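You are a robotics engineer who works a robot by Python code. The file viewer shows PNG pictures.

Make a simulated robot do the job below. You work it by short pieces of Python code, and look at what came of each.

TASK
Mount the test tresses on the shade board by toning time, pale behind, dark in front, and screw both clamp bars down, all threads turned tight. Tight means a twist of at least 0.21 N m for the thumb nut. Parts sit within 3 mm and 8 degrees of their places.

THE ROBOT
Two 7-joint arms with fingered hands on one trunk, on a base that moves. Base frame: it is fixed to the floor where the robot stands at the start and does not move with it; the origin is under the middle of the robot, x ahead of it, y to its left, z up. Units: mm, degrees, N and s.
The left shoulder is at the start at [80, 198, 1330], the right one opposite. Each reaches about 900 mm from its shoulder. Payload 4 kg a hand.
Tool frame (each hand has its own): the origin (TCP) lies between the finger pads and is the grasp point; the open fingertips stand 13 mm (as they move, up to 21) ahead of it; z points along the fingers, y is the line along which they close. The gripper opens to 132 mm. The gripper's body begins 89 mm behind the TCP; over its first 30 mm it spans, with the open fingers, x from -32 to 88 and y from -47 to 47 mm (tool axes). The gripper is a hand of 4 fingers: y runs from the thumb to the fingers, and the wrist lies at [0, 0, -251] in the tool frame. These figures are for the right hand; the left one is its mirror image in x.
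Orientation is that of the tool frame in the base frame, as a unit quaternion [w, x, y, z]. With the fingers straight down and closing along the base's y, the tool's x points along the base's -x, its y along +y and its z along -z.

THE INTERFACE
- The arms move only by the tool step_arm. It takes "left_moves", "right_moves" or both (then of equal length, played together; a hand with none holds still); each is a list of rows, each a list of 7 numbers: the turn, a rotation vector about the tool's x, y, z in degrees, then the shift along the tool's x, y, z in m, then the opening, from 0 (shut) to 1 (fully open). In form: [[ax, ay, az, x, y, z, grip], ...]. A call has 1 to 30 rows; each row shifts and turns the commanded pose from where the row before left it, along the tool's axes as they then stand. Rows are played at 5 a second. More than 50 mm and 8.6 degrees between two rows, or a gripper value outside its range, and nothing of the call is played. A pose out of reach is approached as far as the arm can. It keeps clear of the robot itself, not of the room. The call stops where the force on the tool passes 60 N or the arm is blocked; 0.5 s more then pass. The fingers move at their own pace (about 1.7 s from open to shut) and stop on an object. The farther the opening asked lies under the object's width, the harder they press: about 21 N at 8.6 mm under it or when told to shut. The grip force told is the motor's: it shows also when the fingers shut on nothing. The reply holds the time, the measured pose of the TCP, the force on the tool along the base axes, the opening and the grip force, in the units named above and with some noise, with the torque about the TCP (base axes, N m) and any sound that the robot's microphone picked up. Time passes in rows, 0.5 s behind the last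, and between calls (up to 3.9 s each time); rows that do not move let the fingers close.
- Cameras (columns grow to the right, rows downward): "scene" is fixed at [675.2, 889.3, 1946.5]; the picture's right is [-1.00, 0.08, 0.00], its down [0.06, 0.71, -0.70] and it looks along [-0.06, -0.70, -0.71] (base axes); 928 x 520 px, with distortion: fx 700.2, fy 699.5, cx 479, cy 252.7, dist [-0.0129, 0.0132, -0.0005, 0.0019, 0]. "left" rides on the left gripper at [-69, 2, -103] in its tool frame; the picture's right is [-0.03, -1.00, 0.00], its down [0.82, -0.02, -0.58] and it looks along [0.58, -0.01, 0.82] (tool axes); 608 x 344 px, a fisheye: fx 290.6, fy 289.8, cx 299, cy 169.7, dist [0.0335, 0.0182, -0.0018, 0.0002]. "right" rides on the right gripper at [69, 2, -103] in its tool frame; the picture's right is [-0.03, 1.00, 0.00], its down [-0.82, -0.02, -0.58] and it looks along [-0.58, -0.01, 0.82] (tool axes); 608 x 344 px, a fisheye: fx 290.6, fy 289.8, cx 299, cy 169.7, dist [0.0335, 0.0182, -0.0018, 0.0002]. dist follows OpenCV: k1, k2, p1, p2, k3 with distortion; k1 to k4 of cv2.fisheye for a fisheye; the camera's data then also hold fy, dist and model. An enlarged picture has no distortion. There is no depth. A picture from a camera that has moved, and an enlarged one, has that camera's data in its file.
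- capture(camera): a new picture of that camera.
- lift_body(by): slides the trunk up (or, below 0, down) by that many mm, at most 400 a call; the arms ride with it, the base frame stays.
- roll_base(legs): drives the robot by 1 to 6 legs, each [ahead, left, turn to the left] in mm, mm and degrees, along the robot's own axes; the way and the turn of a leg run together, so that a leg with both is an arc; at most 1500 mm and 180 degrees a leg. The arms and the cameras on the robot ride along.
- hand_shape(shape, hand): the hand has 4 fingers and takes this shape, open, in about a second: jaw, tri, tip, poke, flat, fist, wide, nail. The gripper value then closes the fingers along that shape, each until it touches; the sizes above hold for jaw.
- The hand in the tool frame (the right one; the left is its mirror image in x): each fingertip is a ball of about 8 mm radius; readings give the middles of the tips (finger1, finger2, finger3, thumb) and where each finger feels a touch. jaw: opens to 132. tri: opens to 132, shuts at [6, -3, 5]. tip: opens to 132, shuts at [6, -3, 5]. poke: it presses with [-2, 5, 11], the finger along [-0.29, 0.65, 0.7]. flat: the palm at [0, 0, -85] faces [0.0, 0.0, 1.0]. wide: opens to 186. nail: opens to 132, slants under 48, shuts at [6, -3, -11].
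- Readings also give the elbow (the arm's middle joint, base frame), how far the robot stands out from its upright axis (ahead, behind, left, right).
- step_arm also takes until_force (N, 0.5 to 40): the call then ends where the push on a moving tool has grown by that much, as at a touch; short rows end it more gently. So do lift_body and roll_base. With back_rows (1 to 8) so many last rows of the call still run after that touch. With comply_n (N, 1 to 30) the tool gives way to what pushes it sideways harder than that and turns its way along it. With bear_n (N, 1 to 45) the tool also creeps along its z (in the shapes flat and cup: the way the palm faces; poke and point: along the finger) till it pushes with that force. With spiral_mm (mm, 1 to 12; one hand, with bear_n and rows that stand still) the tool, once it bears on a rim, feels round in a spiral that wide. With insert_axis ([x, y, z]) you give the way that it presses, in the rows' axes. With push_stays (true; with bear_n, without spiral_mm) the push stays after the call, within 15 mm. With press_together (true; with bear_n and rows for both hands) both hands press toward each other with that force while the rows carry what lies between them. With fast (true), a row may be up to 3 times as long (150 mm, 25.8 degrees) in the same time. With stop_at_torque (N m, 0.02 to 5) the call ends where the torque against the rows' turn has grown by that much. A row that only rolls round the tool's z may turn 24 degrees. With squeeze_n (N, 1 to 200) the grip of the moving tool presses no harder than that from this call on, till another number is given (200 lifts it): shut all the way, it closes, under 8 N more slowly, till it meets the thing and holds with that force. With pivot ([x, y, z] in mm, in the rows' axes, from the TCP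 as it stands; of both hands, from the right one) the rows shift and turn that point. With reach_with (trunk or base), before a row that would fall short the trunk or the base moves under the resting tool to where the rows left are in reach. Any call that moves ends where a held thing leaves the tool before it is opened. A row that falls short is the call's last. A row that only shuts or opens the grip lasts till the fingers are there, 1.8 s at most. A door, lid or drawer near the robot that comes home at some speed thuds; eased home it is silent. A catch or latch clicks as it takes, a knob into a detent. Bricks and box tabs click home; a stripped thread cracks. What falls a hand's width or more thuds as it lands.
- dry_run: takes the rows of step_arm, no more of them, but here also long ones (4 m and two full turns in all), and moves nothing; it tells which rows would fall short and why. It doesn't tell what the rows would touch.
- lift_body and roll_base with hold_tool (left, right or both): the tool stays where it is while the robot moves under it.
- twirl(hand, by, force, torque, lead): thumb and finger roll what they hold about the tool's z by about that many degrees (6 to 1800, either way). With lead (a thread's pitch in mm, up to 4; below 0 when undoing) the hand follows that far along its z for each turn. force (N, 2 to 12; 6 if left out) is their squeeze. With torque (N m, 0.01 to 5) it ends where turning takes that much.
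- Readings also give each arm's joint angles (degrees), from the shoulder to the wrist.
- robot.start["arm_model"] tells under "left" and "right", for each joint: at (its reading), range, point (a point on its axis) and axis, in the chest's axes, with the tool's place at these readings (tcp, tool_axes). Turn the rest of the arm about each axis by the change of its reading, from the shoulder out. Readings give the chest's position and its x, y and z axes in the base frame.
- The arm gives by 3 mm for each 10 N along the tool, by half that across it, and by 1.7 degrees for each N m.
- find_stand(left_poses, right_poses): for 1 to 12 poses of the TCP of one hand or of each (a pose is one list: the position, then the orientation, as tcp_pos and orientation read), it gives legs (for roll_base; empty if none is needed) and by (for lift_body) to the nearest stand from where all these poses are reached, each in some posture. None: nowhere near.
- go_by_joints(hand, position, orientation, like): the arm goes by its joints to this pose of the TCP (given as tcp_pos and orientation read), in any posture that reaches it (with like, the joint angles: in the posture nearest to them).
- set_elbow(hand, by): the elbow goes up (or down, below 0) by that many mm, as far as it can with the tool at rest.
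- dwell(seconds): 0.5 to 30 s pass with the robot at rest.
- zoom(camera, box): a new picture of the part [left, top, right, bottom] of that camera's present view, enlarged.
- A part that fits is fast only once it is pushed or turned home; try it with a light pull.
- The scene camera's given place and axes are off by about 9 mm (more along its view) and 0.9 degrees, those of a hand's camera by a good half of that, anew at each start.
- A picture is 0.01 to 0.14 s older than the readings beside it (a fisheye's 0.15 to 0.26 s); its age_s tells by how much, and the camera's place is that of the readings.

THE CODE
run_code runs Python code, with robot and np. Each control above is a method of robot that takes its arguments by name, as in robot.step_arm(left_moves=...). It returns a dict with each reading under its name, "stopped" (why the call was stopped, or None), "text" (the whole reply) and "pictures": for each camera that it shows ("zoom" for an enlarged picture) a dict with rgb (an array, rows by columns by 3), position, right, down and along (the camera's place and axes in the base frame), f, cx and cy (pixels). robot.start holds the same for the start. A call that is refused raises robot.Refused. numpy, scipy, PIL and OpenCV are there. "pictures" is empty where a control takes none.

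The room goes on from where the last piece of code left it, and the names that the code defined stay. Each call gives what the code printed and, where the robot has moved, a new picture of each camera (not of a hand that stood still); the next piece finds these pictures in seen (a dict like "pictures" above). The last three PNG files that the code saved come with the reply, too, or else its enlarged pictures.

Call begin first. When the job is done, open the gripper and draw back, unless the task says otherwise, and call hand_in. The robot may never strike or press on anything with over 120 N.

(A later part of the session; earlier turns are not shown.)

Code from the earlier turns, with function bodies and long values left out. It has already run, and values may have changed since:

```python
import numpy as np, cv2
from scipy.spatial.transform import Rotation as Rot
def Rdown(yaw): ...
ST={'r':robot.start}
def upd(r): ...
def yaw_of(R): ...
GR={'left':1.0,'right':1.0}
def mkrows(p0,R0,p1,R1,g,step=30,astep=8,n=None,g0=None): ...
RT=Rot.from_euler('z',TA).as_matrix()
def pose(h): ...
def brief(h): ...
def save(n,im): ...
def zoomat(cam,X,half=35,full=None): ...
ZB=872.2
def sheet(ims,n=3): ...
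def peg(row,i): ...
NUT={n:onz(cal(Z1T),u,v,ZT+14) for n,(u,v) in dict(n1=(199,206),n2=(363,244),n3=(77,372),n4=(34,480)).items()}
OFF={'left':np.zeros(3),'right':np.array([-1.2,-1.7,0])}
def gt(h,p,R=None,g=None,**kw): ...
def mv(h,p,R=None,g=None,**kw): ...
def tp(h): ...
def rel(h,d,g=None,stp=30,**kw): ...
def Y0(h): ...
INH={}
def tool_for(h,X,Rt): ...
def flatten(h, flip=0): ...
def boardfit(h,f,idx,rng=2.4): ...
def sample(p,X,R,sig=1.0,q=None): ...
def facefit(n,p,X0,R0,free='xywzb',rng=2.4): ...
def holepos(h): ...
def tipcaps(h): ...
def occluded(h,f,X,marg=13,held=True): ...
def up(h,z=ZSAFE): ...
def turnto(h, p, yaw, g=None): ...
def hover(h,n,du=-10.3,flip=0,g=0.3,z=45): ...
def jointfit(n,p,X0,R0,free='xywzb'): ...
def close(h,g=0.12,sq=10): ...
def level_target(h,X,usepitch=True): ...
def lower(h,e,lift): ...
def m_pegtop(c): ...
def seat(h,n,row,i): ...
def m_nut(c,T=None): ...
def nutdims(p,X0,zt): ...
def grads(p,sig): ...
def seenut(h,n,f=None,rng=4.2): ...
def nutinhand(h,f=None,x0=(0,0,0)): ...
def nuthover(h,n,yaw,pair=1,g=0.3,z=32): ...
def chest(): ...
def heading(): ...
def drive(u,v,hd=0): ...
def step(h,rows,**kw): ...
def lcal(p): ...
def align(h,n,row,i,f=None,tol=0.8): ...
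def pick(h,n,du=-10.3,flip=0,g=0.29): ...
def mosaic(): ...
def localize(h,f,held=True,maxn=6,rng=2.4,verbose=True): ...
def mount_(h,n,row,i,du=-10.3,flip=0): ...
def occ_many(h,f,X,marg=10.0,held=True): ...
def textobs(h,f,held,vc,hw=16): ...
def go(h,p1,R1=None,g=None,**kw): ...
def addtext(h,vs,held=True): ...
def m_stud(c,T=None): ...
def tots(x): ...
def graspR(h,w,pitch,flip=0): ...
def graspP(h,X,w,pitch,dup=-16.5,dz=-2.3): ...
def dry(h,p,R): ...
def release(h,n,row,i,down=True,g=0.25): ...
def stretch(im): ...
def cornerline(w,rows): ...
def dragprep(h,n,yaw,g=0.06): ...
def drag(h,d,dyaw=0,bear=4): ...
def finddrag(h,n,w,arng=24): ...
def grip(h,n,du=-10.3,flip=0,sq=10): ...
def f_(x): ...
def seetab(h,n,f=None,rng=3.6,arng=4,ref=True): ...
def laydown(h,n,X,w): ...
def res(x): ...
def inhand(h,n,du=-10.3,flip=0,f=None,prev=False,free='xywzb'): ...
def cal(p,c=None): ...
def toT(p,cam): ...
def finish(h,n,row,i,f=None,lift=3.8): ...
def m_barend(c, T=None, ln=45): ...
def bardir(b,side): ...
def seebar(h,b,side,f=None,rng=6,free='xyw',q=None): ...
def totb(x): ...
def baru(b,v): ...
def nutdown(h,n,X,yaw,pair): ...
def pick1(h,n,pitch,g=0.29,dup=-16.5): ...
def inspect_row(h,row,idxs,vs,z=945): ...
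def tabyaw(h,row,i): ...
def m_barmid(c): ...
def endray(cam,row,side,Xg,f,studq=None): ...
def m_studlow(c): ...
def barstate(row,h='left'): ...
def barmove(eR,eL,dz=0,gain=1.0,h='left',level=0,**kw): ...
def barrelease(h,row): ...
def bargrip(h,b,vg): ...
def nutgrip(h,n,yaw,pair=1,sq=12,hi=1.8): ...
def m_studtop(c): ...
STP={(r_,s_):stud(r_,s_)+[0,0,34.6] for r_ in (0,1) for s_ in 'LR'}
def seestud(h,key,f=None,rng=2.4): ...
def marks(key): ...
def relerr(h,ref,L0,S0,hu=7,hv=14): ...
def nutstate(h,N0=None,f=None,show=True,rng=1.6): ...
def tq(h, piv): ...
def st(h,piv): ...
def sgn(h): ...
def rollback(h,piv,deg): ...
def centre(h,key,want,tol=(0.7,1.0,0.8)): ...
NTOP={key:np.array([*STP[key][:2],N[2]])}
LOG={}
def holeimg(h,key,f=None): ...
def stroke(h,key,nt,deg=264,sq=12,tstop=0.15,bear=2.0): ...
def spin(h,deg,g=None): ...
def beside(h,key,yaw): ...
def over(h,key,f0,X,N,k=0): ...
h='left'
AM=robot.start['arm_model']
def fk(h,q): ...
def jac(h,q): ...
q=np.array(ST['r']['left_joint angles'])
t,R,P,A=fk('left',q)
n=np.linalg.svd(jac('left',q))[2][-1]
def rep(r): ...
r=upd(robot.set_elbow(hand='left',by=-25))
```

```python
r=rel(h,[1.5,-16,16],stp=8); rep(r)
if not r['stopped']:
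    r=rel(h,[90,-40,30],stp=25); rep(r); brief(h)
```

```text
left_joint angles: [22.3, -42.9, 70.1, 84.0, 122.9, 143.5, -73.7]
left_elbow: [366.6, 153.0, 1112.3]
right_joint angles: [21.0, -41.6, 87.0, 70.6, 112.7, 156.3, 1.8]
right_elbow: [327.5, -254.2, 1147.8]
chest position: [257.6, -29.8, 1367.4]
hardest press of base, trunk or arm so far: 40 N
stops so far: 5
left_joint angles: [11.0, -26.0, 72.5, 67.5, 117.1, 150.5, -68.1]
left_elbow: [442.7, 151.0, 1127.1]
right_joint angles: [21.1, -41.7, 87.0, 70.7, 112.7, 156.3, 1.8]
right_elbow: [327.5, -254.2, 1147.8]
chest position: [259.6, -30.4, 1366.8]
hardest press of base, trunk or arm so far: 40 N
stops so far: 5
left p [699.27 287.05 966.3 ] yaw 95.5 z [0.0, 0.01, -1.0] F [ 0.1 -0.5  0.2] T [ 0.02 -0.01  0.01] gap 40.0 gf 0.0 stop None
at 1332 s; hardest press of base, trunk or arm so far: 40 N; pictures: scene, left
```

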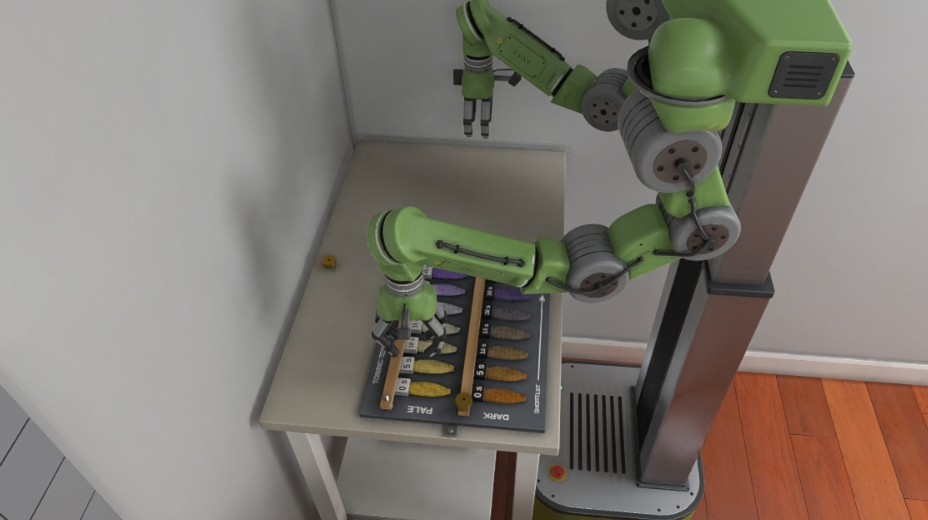

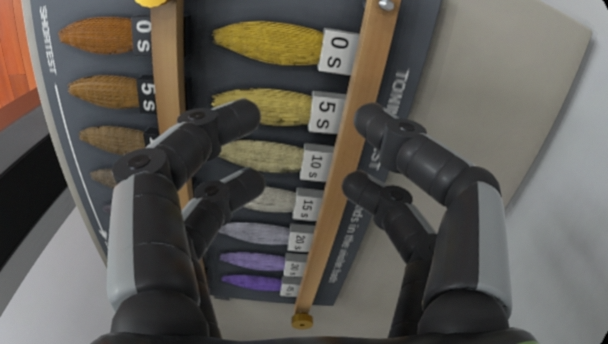

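```python
_step0=step
def step(h,rows,**kw):
    r=_step0(h,rows,**kw)
    if 'leant' in r['text'] or 'blocked' in (r['stopped'] or ''):
        rep(r); raise RuntimeError('arm contact')
    return r
def j3(h): return fk(h,ST['r'][h+'_joint angles'])[2][2].round(0)
print(j3('left'),j3('right'))
gt('right',[730,-250,985],Rdown(0)); print(j3('right'),ST['r']['right_joint angles'])
spin(h,-85); gt(h,[780,130,970],Rdown(180)); brief(h); print(j3('left'))
R=Rdown(180); t=NUT['n4']+R[:,0]*(-18)+[0,0,1.8]; print(t)
p0,R0=pose(h); p1=t-OFF[h]
rows=mkrows(p0,R0,p1+[0,0,75],R,0.3)+mkrows(p1+[0,0,75],R,p1,R,0.3)
r=robot.dry_run(left_moves=rows); print(r['text'])
```

```text
[   6.  184. -151.] [ -26. -156. -125.]
[  22. -187. -157.] [9.6, -20.0, 76.3, 56.9, 119.0, 148.9, 19.7]
left p [781.17 133.31 970.  ] yaw 179.7 z [0.006, 0.005, -1.0] F [0.8 0.2 0.2] T [-0.03 -0.01  0.02] gap 39.9 gf 0.0 stop None
[  80.  198. -168.]
[905.62  28.98 879.  ]
every row is in reach
left fingertips at the last pose, as now bent (base frame): [[874.0, -159.0, 876.0], [910.0, -165.0, 876.0], [920.0, -112.0, 875.0], [883.0, -104.0, 875.0]]
at 1337 s; hardest press of base, trunk or arm so far: 40 N; pictures: scene, right, left
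```

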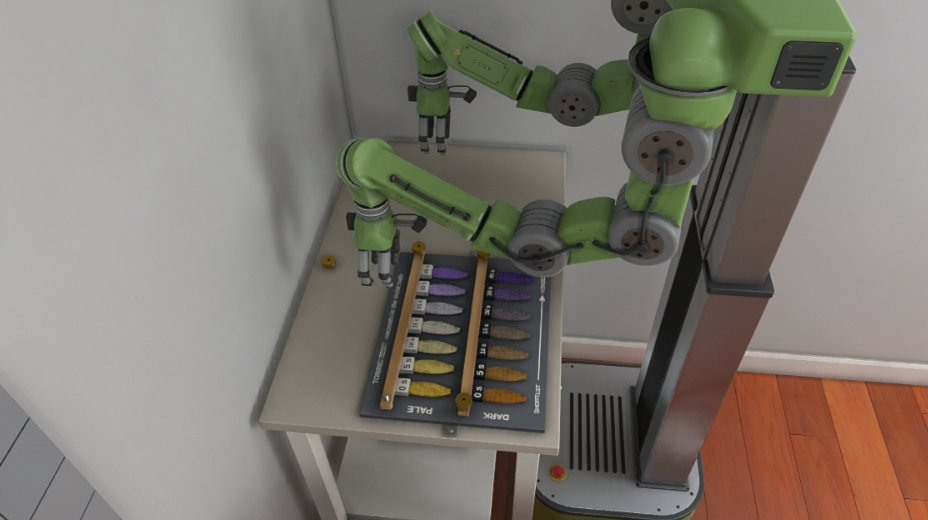

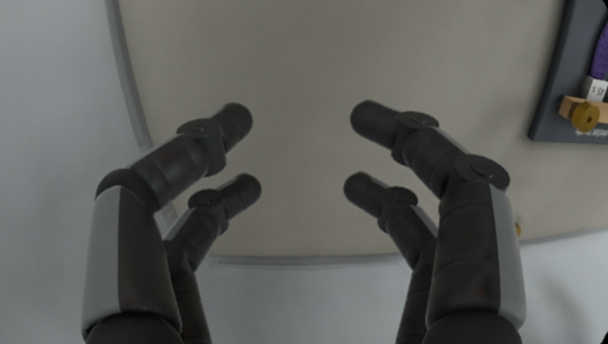

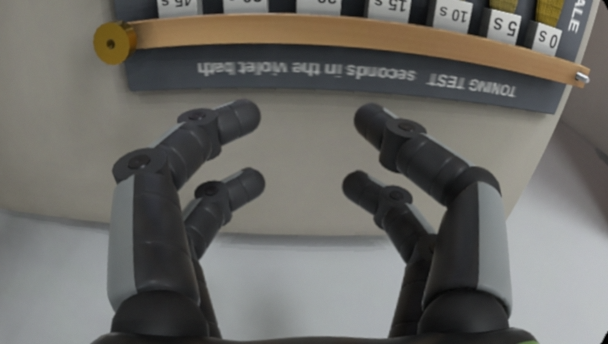

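```python
gt(h,[880,29,950],Rdown(180)); r=ST['r']; b=RT.T@np.array([*r['robot x, y, heading'][:2],0]); print(b,r['stands out'],b[0]+r['stands out'][0],tp(h),r['left_joint angles'])
if b[0]+r['stands out'][0]+27<968:
    im=nuthover(h,'n4',180,pair=-1); save('a',im); brief(h); r=ST['r']; print(b[0]+r['stands out'][0],r['left_joint angles'])
```

```text
[257.72  17.82   0.  ] [681.0, 275.0, 282.0, 331.0] 938.7178517700623 [880.78  27.69 950.61] [-18.7, 38.9, 17.9, 44.5, 135.9, 126.0, 64.5]
n4 [921.42  28.34 877.2 ] 1.99 [920.9   28.32 878.11] 2.05
left p [907.1   29.94 910.1 ] yaw -179.8 z [0.002, -0.002, -1.0] F [-0.2 -0.6  0.3] T [0.03 0.03 0.01] gap 39.9 gf 0.0 stop None
958.7178517700623 [-18.0, 51.8, 3.6, 34.0, 145.6, 108.0, 73.6]
at 1342 s; hardest press of base, trunk or arm so far: 40 N; pictures: scene, left, a.png
```

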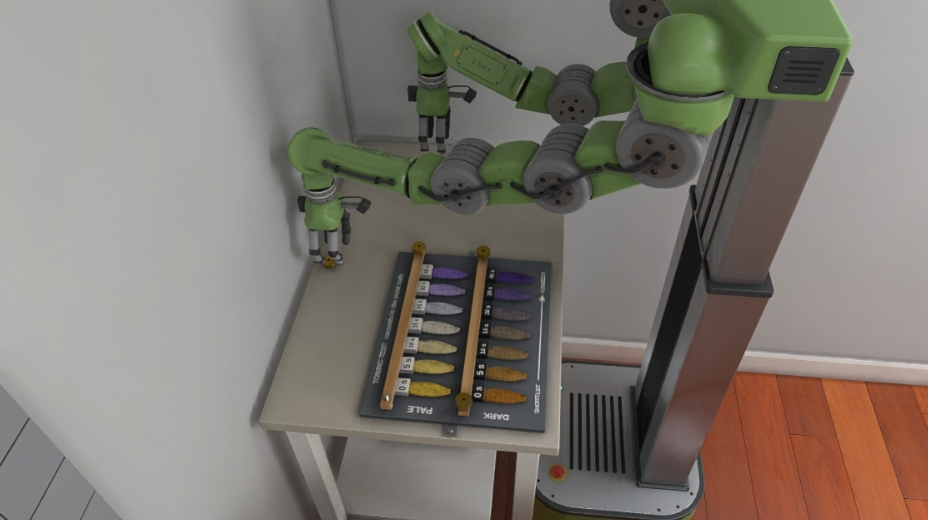

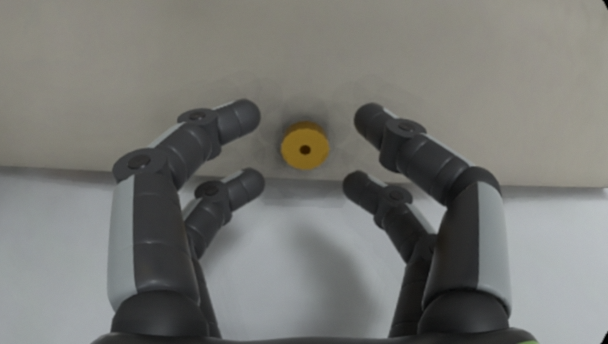

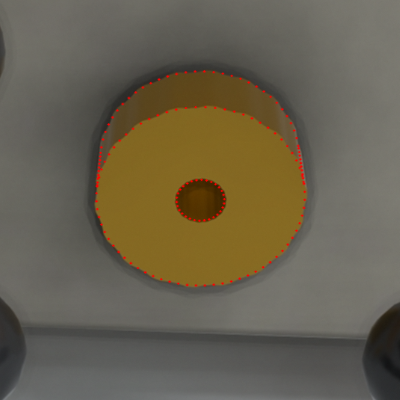

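```python
im=nutgrip(h,'n4',180,pair=-1); save('a',im); brief(h)
```

```text
centre err [-0.22  0.55  0.13] 2.11
20.1 12.6 [None, [19.0, 14.5, 5.3], [19.0, -13.7, 4.9], None]
nut in hand [19.6   1.25  2.26] 1.52 | free [19.56  1.31  2.28] [ 0.81 -0.41 -0.  ] 1.53
left p [903.37  29.76 919.7 ] yaw 180.0 z [-0.002, 0.004, -1.0] F [ 0.5 -0.6  0.2] T [-0.01  0.04  0.  ] gap 20.1 gf 12.3 stop None
at 1353 s; hardest press of base, trunk or arm so far: 40 N; pictures: scene, left, a.png
```

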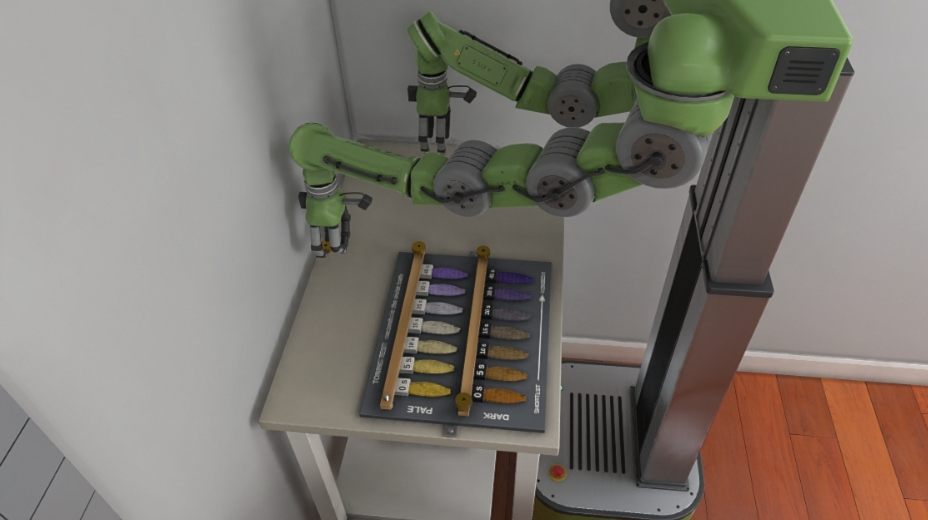

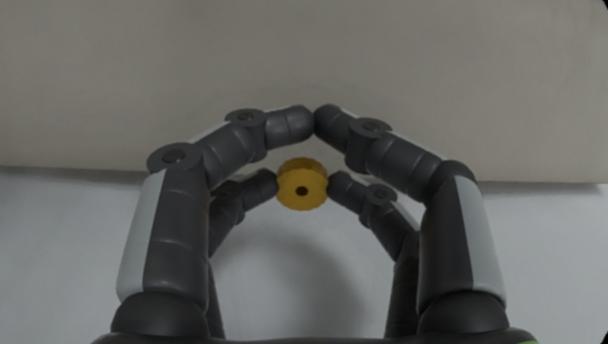

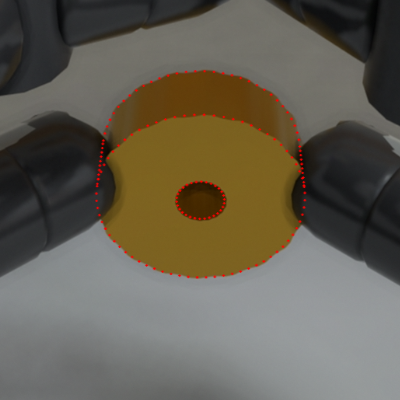

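```python
rel(h,[-25,15,5])
im=nutdown(h,'n4',[858,170,877.2],180,-1); brief(h)
R=Rdown(180); gt(h,NUT['n4']+R[:,0]*19.4+[0,0,32],R); seenut(h,'n4')
im2=nutgrip(h,'n4',180,pair=19.4/18); save('a',np.hstack([im,im2])); brief(h); print(j3('left'))
```

```text
down [ 1.13 -2.32 -2.41] True
n4 [857.79 167.36 877.2 ] 2.15 [857.16 167.34 878.3 ] 2.20
left p [838.68 171.72 912.9 ] yaw 179.8 z [0.0, 0.0, -1.0] F [ 0.3  0.2 -0.4] T [-0.02  0.04  0.  ] gap 39.8 gf 0.0 stop None
n4 [860.14 168.82 877.2 ] 2.06 [859.77 168.78 878.32] 2.12
centre err [-0.1  -1.84 -1.61] 2.05
centre err [-0.56 -0.03 -0.48] 2.05
19.5 11.5 [[-17.4, 13.8, 5.0], None, None, [-20.0, -12.4, 5.6]]
nut in hand [-19.56  -0.03   2.35] 1.43 | free [-19.51  -0.03   2.71] [ 0.29 -1.46 -0.  ] 1.47
left p [879.16 170.51 918.3 ] yaw 180.0 z [-0.002, 0.002, -1.0] F [-0.5  0.1 -0.9] T [-0.02 -0.02  0.01] gap 19.6 gf 11.6 stop None
[ 161.  191. -146.]
at 1375 s; hardest press of base, trunk or arm so far: 40 N; pictures: scene, left, a.png
```

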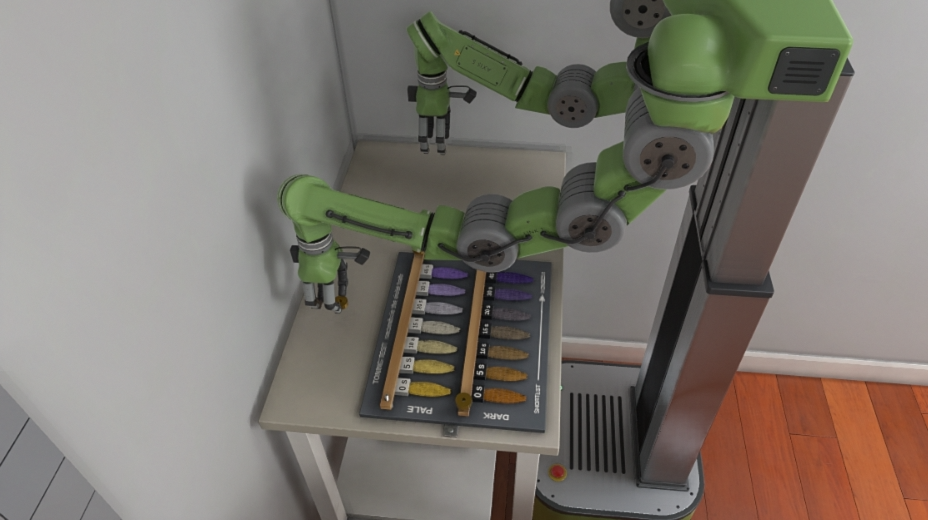

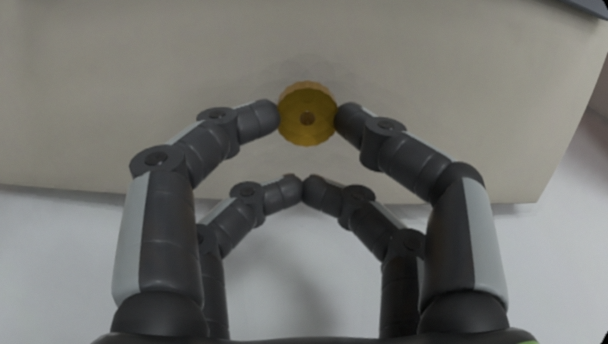

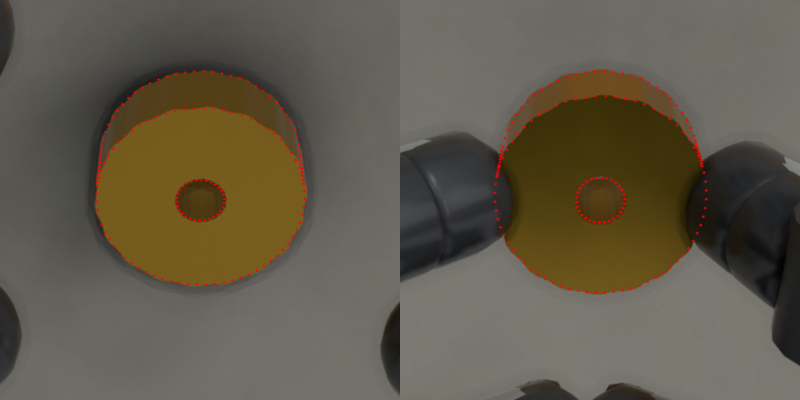

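```python
key=(1,'L')
gt(h,[850,200,945],Rdown(180)); gt(h,[800,280,950],Rdown(250)); gt(h,[760,320,950],Rdown(315)); 
im=nutinhand(h,x0=INH[h][0]); brief(h); print(j3('left'),ST['r']['left_joint angles'])
f0,X,N,im=beside(h,key,315); save('a',im); print(j3('left'),ST['r']['left_joint angles'])
```

```text
nut in hand [-20.02   0.65   2.29] 1.73 | free [-19.98   0.69   2.43] [-0.2   1.03 -0.  ] 1.75
left p [758.5  321.61 947.9 ] yaw -44.9 z [-0.004, -0.001, -1.0] F [-0.   0.6 -0.6] T [-0.04 -0.02  0.01] gap 19.7 gf 12.3 stop None
[  98.  203. -167.] [14.1, 6.9, 27.6, 82.2, 110.2, 159.1, 141.2]
stud [737.02 356.76 906.8 ] 2.29 in tool [-35.34  -1.26  19.61] | nut in tool [-19.9    0.57   2.29] 1.50 free [-19.65   0.48   3.01] [1.14 1.74 0.02] | stud-nut [  9.58 -12.3  -17.28]
left p [712.27 385.72 925.6 ] yaw -45.3 z [0.001, -0.003, -1.0] F [0.3 0.1 0.2] T [ 0.01  0.   -0.01] gap 19.8 gf 12.1 stop None
[  84.  201. -168.] [24.6, 1.9, 26.1, 85.8, 118.0, 150.3, 137.9]
at 1386 s; hardest press of base, trunk or arm so far: 40 N; pictures: scene, left, a.png
```

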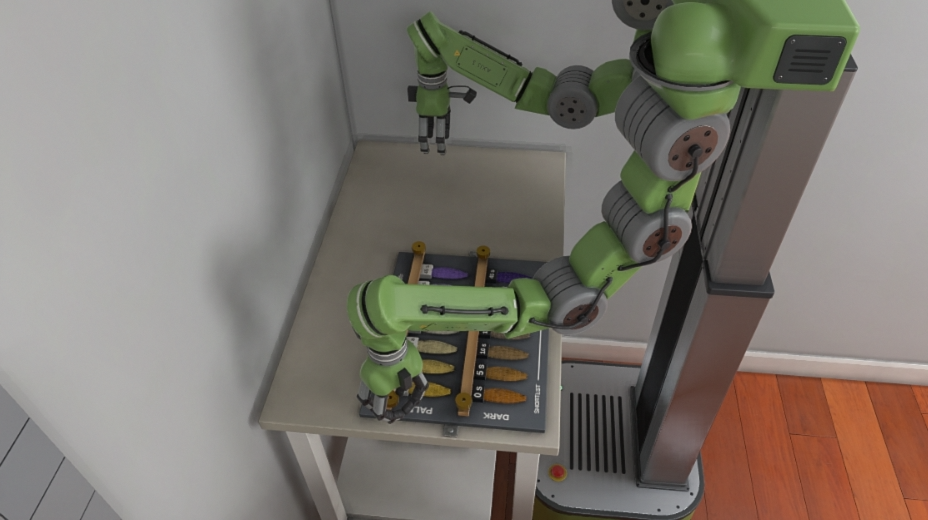

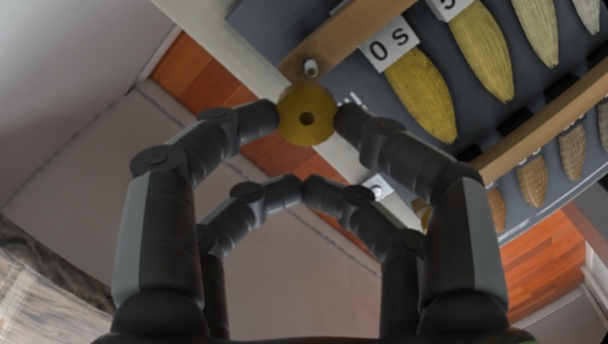

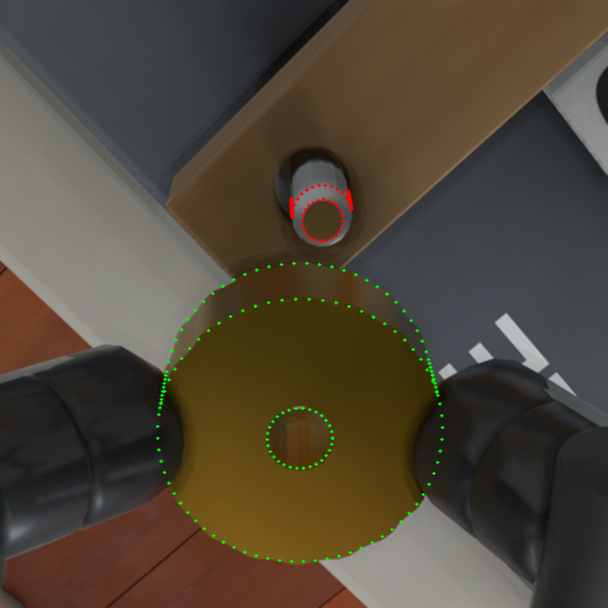

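```python
def over(h,key,f0,X,N,k=0):
    S0=X.copy()
    pg=sorted([peg(key[0],i) for i in range(7)],key=lambda a:np.linalg.norm(a[:2]-S0[:2]))[k]
    L0=np.array([pg[0]-19,pg[1],ZB+11]); ref=cal(zoomat(h,L0,24,f0))
    d=S0-N; d[2]=d[2]+19.5; rel(h,d,stp=6)
    for j in range(4):
        e,z,f=relerr(h,ref,L0,S0)
        if np.hypot(e[0],e[1])<0.7: break
        rel(h,[e[0]*0.8,e[1]*0.8,0])
    return ref,L0,S0,e
ref,L0,S0,e=over(h,key,f0,X+[0.3,-0.2,0],N)
assert np.hypot(e[0],e[1])<0.9
r=step(h,[[0,0,0,0,0,0.0007,GR[h]]]*18,until_force=2.5); brief(h)
N,im,nt=nutstate(h); save('a',im); brief(h)
```

```text
label shift [0.22 0.71 0.  ] 0.98 nut in tool [-19.84   0.56   2.29] 1.63 stud-nut [  0.36   0.51 -18.88]
left p [722.92 374.25 920.  ] yaw -45.3 z [-0.001, -0.002, -1.0] F [ 0.2 -0.2 -1.7] T [ 0.01  0.03 -0.02] gap 19.8 gf 11.9 stop stopped in row 15 (left hand): the force on the tool changed by as much as was asked; the commanded pose now lies on the row's line, as far along as the tool got
nut [738.16 356.28 916.94] tool [-20.17   0.77   2.72] 1.75 | free [738.16 356.29 916.91] [0.16 0.41] 1.75 | top-ZB 44.7
left p [722.92 374.25 920.  ] yaw -45.3 z [-0.001, -0.002, -1.0] F [ 0.9 -1.1 -1.9] T [0.02 0.   0.  ] gap 19.8 gf 11.9 stop None
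at 1391 s; hardest press of base, trunk or arm so far: 40 N; pictures: scene, left, a.png
```

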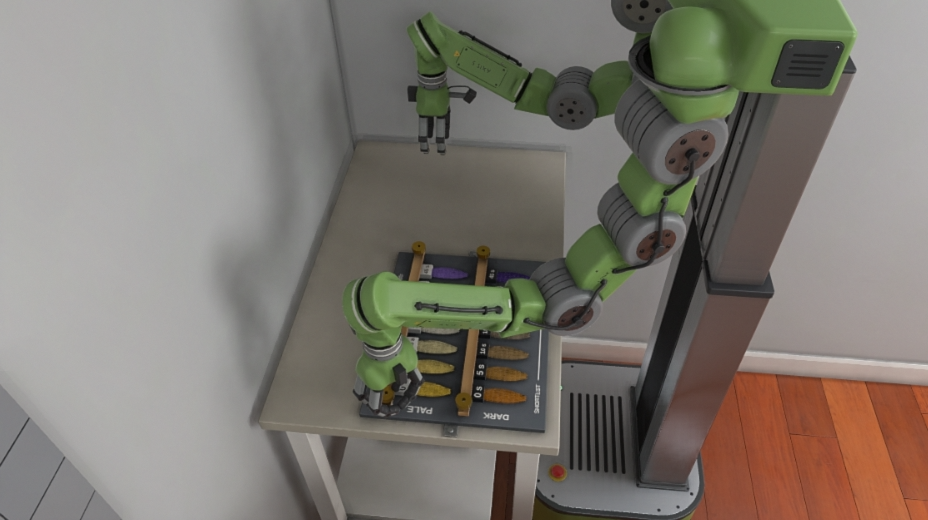

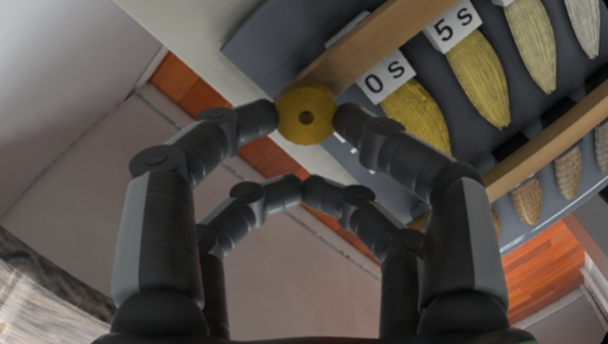

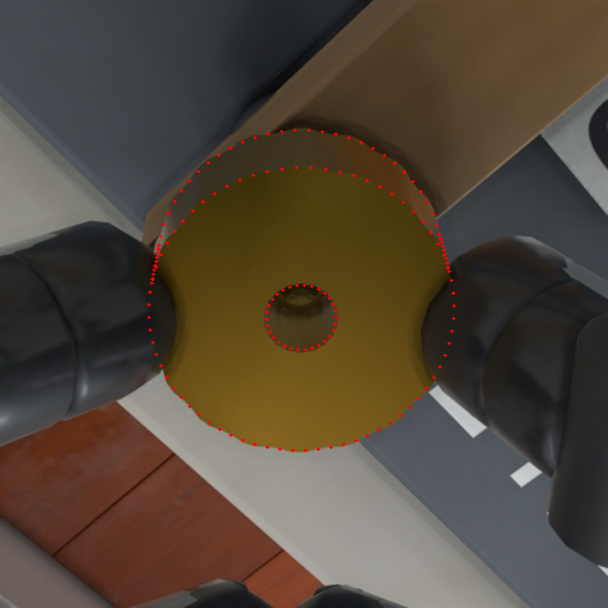

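```python
NTOP[key]=np.array([*STP[key][:2],N[2]]); ims=[]
for k in range(3):
    done,piv,stp=stroke(h,key,nt); print('J3',j3(h))
    if stp or j3(h)[0]<5: break
    if k==0:
        r=step(h,[[0,0,0,0,0,-0.0005,GR[h]]]*8,until_force=5); r=upd(robot.dwell(seconds=0.5)); st(h,piv); step(h,[[0,0,0,0,0,0.001,GR[h]]])
    rollback(h,piv,done); im,nt=centre(h,key,(-18.3,0.5,1.6)); ims.append(holeimg(h,key))
save('a',sheet(ims,4)); brief(h)
```

```text
axis [737.66 360.46 920.05] yaw -45.3 F [ 1.12 -1.12 -2.2 ] Tz 0.010 Tnut 0.011 gap 19.8 gf 11.8 J7 140.0 [[-18.2, 14.5, 4.9], None, None, [-19.1, -14.1, 5.2]] None
axis [735.51 360.05 917.96] yaw -173.4 F [-2.31 -0.73  0.5 ] Tz 0.020 Tnut 0.013 gap 19.8 gf 12.0 J7 24.0 [[-18.5, 13.5, 5.2], None, None, [-18.8, -12.5, 5.1]] None
axis [737.35 360.52 915.97] yaw 50.5 F [-0.38  2.07  3.1 ] Tz 0.050 Tnut 0.019 gap 19.1 gf 11.8 J7 -105.8 [[-17.8, 14.7, 5.0], None, None, [-17.8, -13.2, 5.3]] None
turned 264 total 264
J3 [  37.  185. -162.]
axis [736.71 360.8  917.4 ] yaw 50.9 F [-0.28  2.08 -5.8 ] Tz 0.060 Tnut 0.030 gap 18.7 gf 11.9 J7 -106.2 [[-17.4, 13.7, 5.3], None, None, [-18.1, -13.2, 4.5]] None
nut [737.77 355.7  917.77] tool [-21.47   0.37   4.35] 2.01 | free [737.86 355.6  918.06] [ 0.23 -0.93] 2.03 | top-ZB 45.6
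nut [738.56 356.84 917.43] tool [-18.62   0.97   1.8 ] 2.09 | free [738.54 356.84 917.38] [0.34 0.14] 2.10 | top-ZB 45.2
nut [738.54 356.82 917.56] tool [-18.63   0.94   1.68] 2.10 | free [738.53 356.82 917.52] [0.33 0.25] 2.10 | top-ZB 45.4
axis [737.58 360.47 916.95] yaw -45.1 F [0.78 0.75 0.5 ] Tz 0.040 Tnut 0.020 gap 19.1 gf 12.1 J7 139.6 [[-19.0, 13.3, 5.4], None, None, [-18.5, -14.1, 5.1]] None
axis [735.95 358.4  916.2 ] yaw -173.4 F [-4.87 -0.08  2.5 ] Tz 0.020 Tnut 0.034 gap 19.1 gf 12.0 J7 22.9 [[-19.0, 13.3, 5.0], None, None, [-17.9, -13.3, 4.9]] None
axis [737.79 360.94 915.13] yaw 50.9 F [-2.45  3.92  2.1 ] Tz 0.090 Tnut 0.010 gap 19.2 gf 11.9 J7 -106.4 [[-19.1, 15.9, 4.7], None, None, [-17.7, -11.3, 4.8]] None
turned 264 total 528
J3 [  43.  187. -164.]
nut [737.71 356.65 915.82] tool [-18.46   1.22  -0.73] 2.10 | free [737.72 356.64 915.84] [0.21 0.14] 2.08 | top-ZB 43.6
nut [737.96 357.18 915.01] tool [-17.67   0.25   0.33] 2.10 | free [737.97 357.17 915.  ] [0.35 0.19] 2.09 | top-ZB 42.8
nut [738.32 356.84 915.93] tool [-18.59   1.06   1.27] 2.03 | free [738.28 356.83 915.93] [ 0.16 -0.7 ] 2.06 | top-ZB 43.7
nut [738.17 356.79 915.96] tool [-18.57   1.     1.34] 2.05 | free [738.14 356.78 915.98] [ 0.19 -0.74] 2.07 | top-ZB 43.8
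axis [737.14 359.98 916.15] yaw -45.0 F [0.38 0.68 0.1 ] Tz 0.040 Tnut 0.026 gap 15.7 gf 11.9 J7 139.5 [[-19.3, 15.1, 7.0], None, None, [-17.5, -12.6, 5.8]] None
axis [736.37 362.34 915.5 ] yaw -173.0 F [-2.74  0.51  1.9 ] Tz 0.020 Tnut 0.038 gap 15.8 gf 11.9 J7 22.6 [[-19.2, 14.2, 6.1], None, None, [-18.5, -13.1, 6.1]] None
axis [736.99 360.43 915.56] yaw 50.9 F [-0.5   1.64  2.3 ] Tz 0.060 Tnut 0.035 gap 15.2 gf 12.2 J7 -107.0 [[-19.8, 16.1, 6.0], None, None, [-17.9, -12.3, 5.0]] None
turned 264 total 792
J3 [  44.  187. -164.]
nut [737.6  356.28 915.72] tool [-18.19   0.97  -0.67] 2.10 | free [737.55 356.28 915.66] [ 0.46 -0.55] 2.11 | top-ZB 43.5
nut [738.62 357.1  915.77] tool [-18.08   1.34   1.63] 2.07 | free [738.6  357.09 915.74] [ 0.47 -0.24] 2.08 | top-ZB 43.6
nut [738.62 357.07 915.76] tool [-18.11   1.33   1.64] 2.13 | free [738.59 357.06 915.73] [ 0.7  -0.24] 2.14 | top-ZB 43.6
left p [723.9  372.19 915.8 ] yaw -44.9 z [0.0, 0.0, -1.0] F [ 0.3 -0.  -0.3] T [-0.02 -0.01  0.  ] gap 39.2 gf 0.1 stop None
at 1455 s; hardest press of base, trunk or arm so far: 40 N; pictures: scene, left, a.png
```

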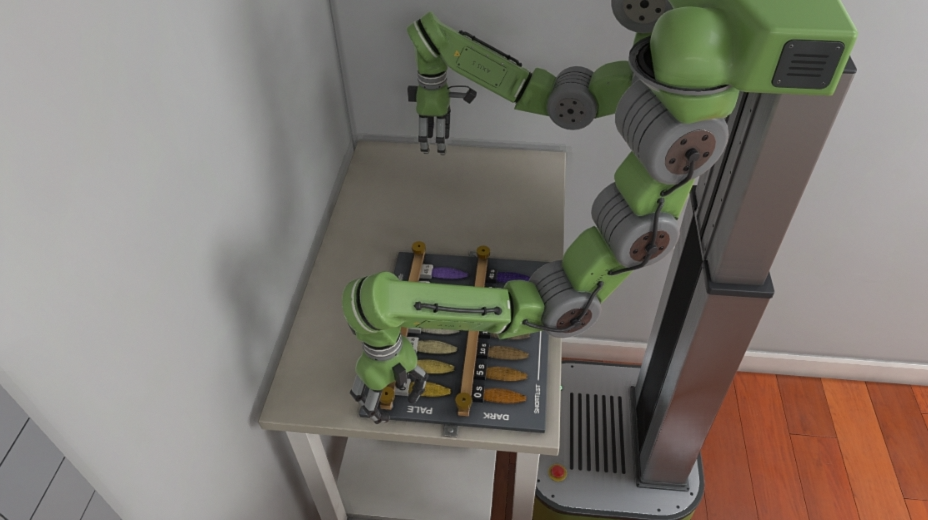

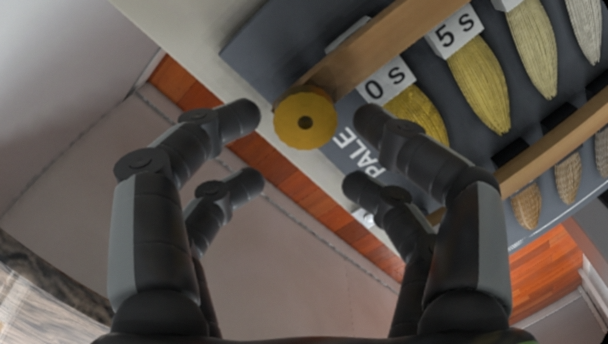

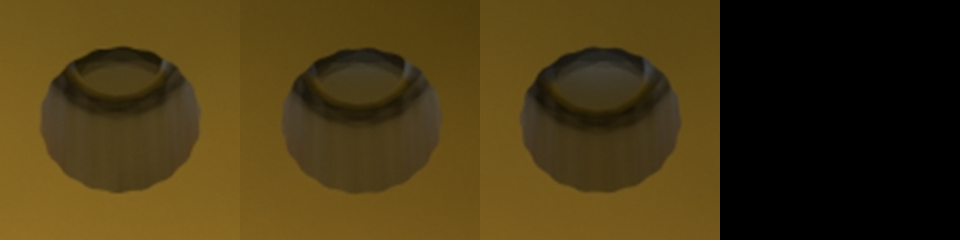

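```python
NT_={'left':nt}
def arrive(h,key,yaw):
    R=Rdown(yaw); want=np.array([18.3*sgn(h),0.6,1.6]); t=NTOP[key]-R@want
    gt(h,[t[0],t[1],965],R,0.3); gt(h,t+[0,0,30],R,0.3)
    N,im,nt=nutstate(h,N0=NTOP[key],rng=4.8)
    t=N-R@want; gt(h,t+[0,0,14],R,0.3); mv(h,t,R,0.3,stp=3,until_force=3)
    NTOP[key]=N
    im,nt=centre(h,key,want); NT_[h]=nt; return im
h='right'; key=(1,'R')
gt(h,[735,-100,975],Rdown(0)); spin(h,-200)
im=arrive(h,key,200); save('a',im); brief(h); print(j3(h))
```

```text
nut [737.04   8.96 914.06] tool [18.45  2.82 32.24] 2.22 | free [737.02   8.99 913.98] [-0.95  0.11] 2.23 | top-ZB 41.9
nut [737.09   8.6  915.02] tool [19.39 -0.04  2.09] 2.20 | free [737.06   8.62 914.94] [-0.64  0.03] 2.21 | top-ZB 42.8
nut [735.01   8.73 914.37] tool [18.    0.23  1.53] 2.16 | free [734.99   8.75 914.34] [-0.69 -0.1 ] 2.17 | top-ZB 42.2
right p [718.05   4.7  916.5 ] yaw -159.8 z [0.007, -0.002, -1.0] F [0.3 0.1 1.1] T [-0.    0.02  0.01] gap 38.7 gf 0.0 stop None
[  37. -217. -161.]
at 1466 s; hardest press of base, trunk or arm so far: 40 N; pictures: scene, right, a.png
```

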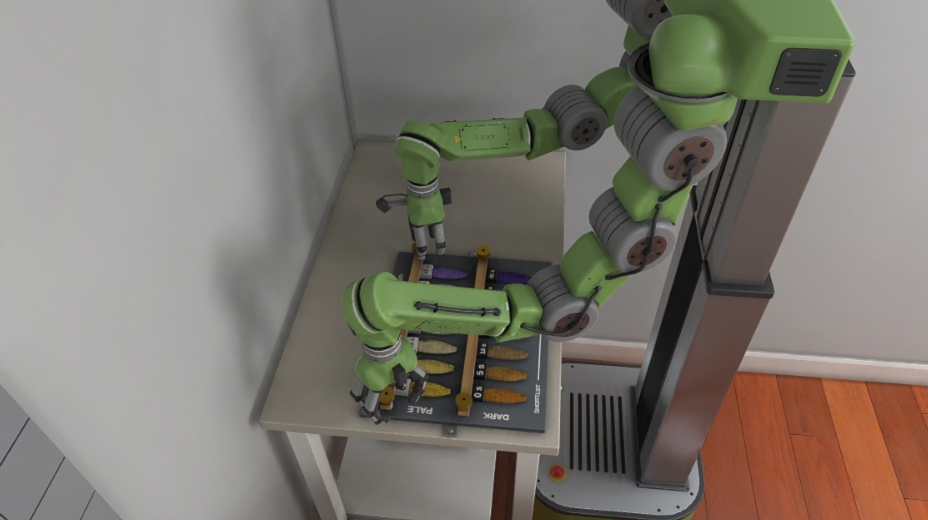

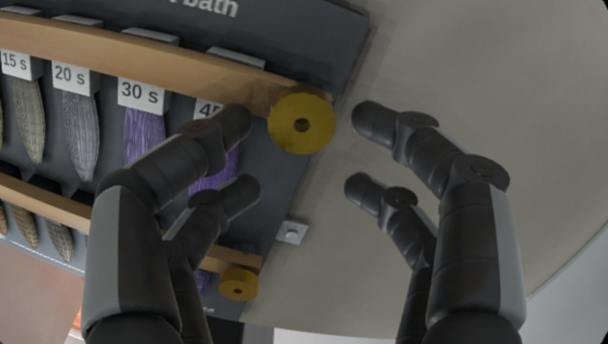

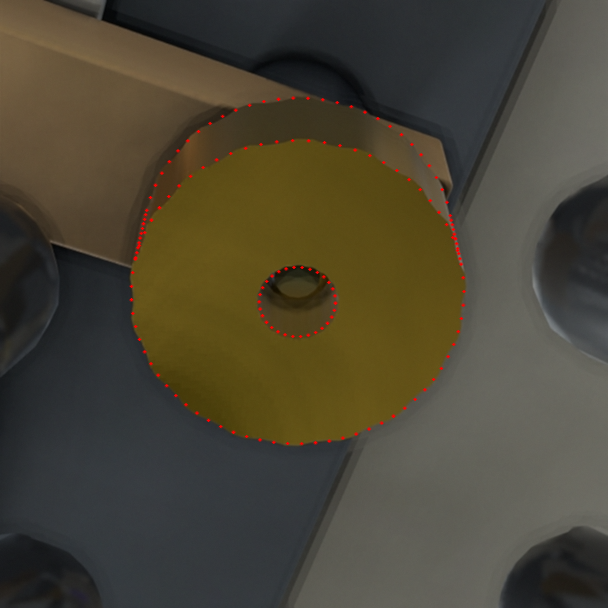

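```python
def rollback(h,piv,deg):
    n=int(np.ceil(abs(deg)/8.4))
    r=step(h,[[0,0,0,0,0,0,0.3]]*2+[[0,0,0,0,0,-0.002,0.3]])
    r=step(h,[[0,0,-deg/n,0,0,0,0.3]]*n,pivot=list(map(float,piv)),)
    assert not r['stopped'] and not r['short'], r['text']
    return r
def stroke(h,key,nt,deg=264,sq=12,tstop=0.13):
    r=step(h,[[0,0,0,0,0,0,0.05]]*2,squeeze_n=sq); piv=[float(nt[0]),float(nt[1]),0.]
    n=int(round(deg/8)); done=0
    for part in (n//2,n-n//2):
        Ra=pose(h)[1]
        r=step(h,[[0,0,8,0,0,8/360/1000,0.05]]*part,pivot=piv,stop_at_torque=tstop)
        d=(yaw_of(Ra)-yaw_of(pose(h)[1])+90)%360-90; done+=d
        st(h,piv)
        if r['stopped'] or r['short']: break
    LOG[key]=LOG.get(key,0)+done; print(key,'turned %.0f total %.0f'%(done,LOG[key]),'J3',j3(h))
    return done,piv,bool(r['stopped'] or r['short'])
def WANT(h): return (18.3*sgn(h),0.6,1.9)
HI={}
def cycle(h,key):
    im,nt=centre(h,key,WANT(h)); HI.setdefault(key,[]).append(holeimg(h,key))
    done,piv,stp=stroke(h,key,nt)
    if not stp: rollback(h,piv,done)
    return stp,done,piv
import io,contextlib
stop=False
for k in range(2):
    for h,key in (('right',(1,'R')),('left',(1,'L'))):
        stop,done,piv=cycle(h,key)
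        if stop: break
    if stop: break
save('a',sheet(HI[(1,'R')]+HI.get((1,'L'),[]),4))
```

```text
nut [735.03   8.87 914.38] tool [18.05  0.2   1.53] 2.14 | free [734.99   8.88 914.28] [-0.7  -0.08] 2.15 | top-ZB 42.2
nut [735.05   8.8  914.41] tool [18.06  0.17  1.5 ] 2.16 | free [735.03   8.82 914.37] [-0.53 -0.11] 2.17 | top-ZB 42.2
axis [735.85  10.29 914.84] yaw 71.6 F [-1.99 -3.01 -0.8 ] Tz 0.020 Tnut 0.036 gap 18.8 gf 12.1 J7 -3.9 [[18.8, 13.9, 5.0], None, None, [17.3, -13.2, 4.4]] None
axis [735.13  10.76 914.29] yaw -64.5 F [-0.74 -0.95  0.1 ] Tz 0.040 Tnut 0.021 gap 18.9 gf 6.1 J7 119.4 [[18.5, 14.3, 4.5], None, None, [18.1, -13.4, 4.9]] None
(1, 'R') turned 265 total 1057 J3 [  93. -190. -167.]
nut [737.89 357.12 915.42] tool [-18.9    0.15   1.58] 2.10 | free [737.91 357.09 915.46] [ 0.4  -0.41] 2.11 | top-ZB 43.2
nut [738.02 357.19 915.43] tool [-18.88   0.21   1.57] 2.09 | free [737.99 357.19 915.37] [0.28 0.02] 2.09 | top-ZB 43.2
axis [736.49 360.25 915.19] yaw -173.0 F [-2.46 -0.45  0.4 ] Tz 0.040 Tnut 0.038 gap 19.6 gf 12.0 J7 21.0 [[-19.0, 12.6, 5.2], None, None, [-17.5, -14.3, 5.3]] None
axis [737.63 359.86 915.02] yaw 50.9 F [ 1.39  2.39 -0.4 ] Tz 0.030 Tnut 0.022 gap 19.5 gf 12.1 J7 -108.6 [[-18.6, 13.8, 5.5], None, None, [-17.1, -13.5, 4.5]] None
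(1, 'L') turned 264 total 1056 J3 [  46.  188. -164.]
nut [735.25   8.28 913.96] tool [17.67  0.48  4.23] 2.20 | free [735.22   8.29 913.86] [-0.55  0.37] 2.20 | top-ZB 41.8
nut [736.08   8.95 913.7 ] tool [19.04  0.41  2.7 ] 2.20 | free [736.06   8.96 913.66] [-0.54  0.11] 2.20 | top-ZB 41.5
nut [735.76   8.45 913.49] tool [18.43  1.04  2.11] 2.18 | free [735.76   8.47 913.46] [-0.37  0.35] 2.18 | top-ZB 41.3
nut [735.84   8.42 913.56] tool [18.5   1.    2.04] 2.18 | free [735.82   8.42 913.5 ] [-0.36  0.43] 2.19 | top-ZB 41.4
axis [734.82   9.98 913.8 ] yaw 72.1 F [-1.04 -1.51  0.1 ] Tz -0.060 Tnut -0.052 gap 20.6 gf 12.1 J7 -3.9 [[18.3, 15.2, 4.3], None, None, [18.7, -11.7, 3.6]] None
axis [736.72  10.35 914.22] yaw -63.5 F [-1.04  1.23  0.3 ] Tz 0.040 Tnut 0.031 gap 20.7 gf 11.7 J7 119.7 [[18.2, 13.7, 5.5], None, None, [19.4, -14.1, 5.2]] None
(1, 'R') turned 264 total 1321 J3 [  95. -190. -167.]
nut [739.77 357.09 914.05] tool [-19.07  -0.04   3.56] 2.15 | free [739.75 357.07 914.08] [ 0.2  -0.51] 2.13 | top-ZB 41.9
nut [737.06 355.99 913.95] tool [-17.61   0.67   2.35] 2.09 | free [737.03 355.98 913.95] [ 0.27 -0.54] 2.10 | top-ZB 41.8
nut [737.09 356.   913.87] tool [-17.62   0.7    2.34] 2.09 | free [737.08 355.97 913.93] [ 0.25 -0.59] 2.10 | top-ZB 41.7
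axis [736.46 361.26 915.2 ] yaw -172.7 F [-4.55 -2.36  0.1 ] Tz 0.050 Tnut 0.022 gap 19.7 gf 11.6 J7 20.7 [[-16.6, 13.6, 5.0], None, None, [-17.4, -12.9, 4.8]] None
axis [737.41 362.2  915.91] yaw 51.3 F [-0.28  4.32 -0.1 ] Tz 0.050 Tnut 0.001 gap 18.8 gf 12.1 J7 -109.3 [[-16.9, 14.0, 5.4], None, None, [-16.8, -13.1, 5.3]] None
(1, 'L') turned 264 total 1321 J3 [  52.  190. -166.]
at 1545 s; hardest press of base, trunk or arm so far: 40 N; pictures: scene, left, a.png
```

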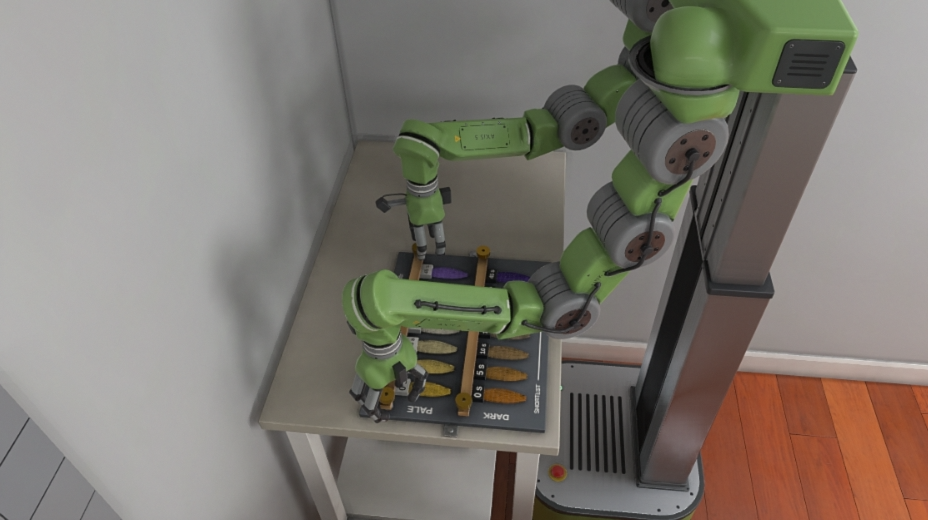

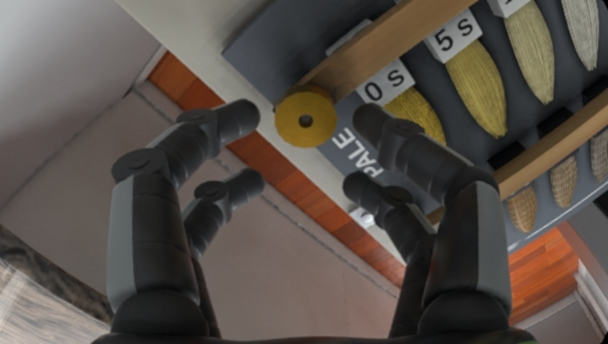

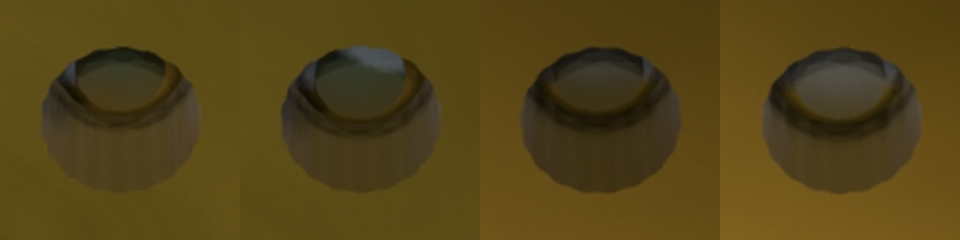

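```python
def quiet(fn,*a,**k):
    buf=io.StringIO()
    try:
        with contextlib.redirect_stdout(buf): out=fn(*a,**k)
    finally:
        L=buf.getvalue().split('\n'); nl=[l for l in L if l.startswith('nut ')]
        if nl: print(nl[-1])
        print('\n'.join(l for l in L if l and not l.startswith('nut ')))
    return out
stop=False
for k in range(2):
    for h,key in (('right',(1,'R')),('left',(1,'L'))):
        stop,done,piv=quiet(cycle,h,key)
        if stop: break
    if stop: break
save('a',sheet(HI[(1,'R')][-4:]+HI.get((1,'L'),[])[-4:],4))
```

```text
nut [736.15   7.63 913.31] tool [17.88  1.2   2.19] 2.20 | free [736.12   7.65 913.24] [-0.86  0.14] 2.21 | top-ZB 41.1
axis [735.72   8.87 913.8 ] yaw 72.2 F [-2.22 -1.73  0.2 ] Tz 0.060 Tnut 0.086 gap 18.8 gf 12.4 J7 -3.8 [[16.7, 15.1, 4.4], None, None, [17.8, -11.4, 5.0]] None
axis [734.55   9.7  914.22] yaw -24.0 F [0.26 1.37 0.4 ] Tz 0.110 Tnut 0.134 gap 18.8 gf 11.7 J7 84.5 [[17.9, 15.2, 5.0], None, None, [18.7, -11.6, 5.7]] stopped in row 13 (right hand): the torque grew by the amount asked; the commanded pose is now the measured one
(1, 'R') turned 224 total 1545 J3 [  95. -189. -167.]
at 1557 s; hardest press of base, trunk or arm so far: 40 N; pictures: scene, right, a.png
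```

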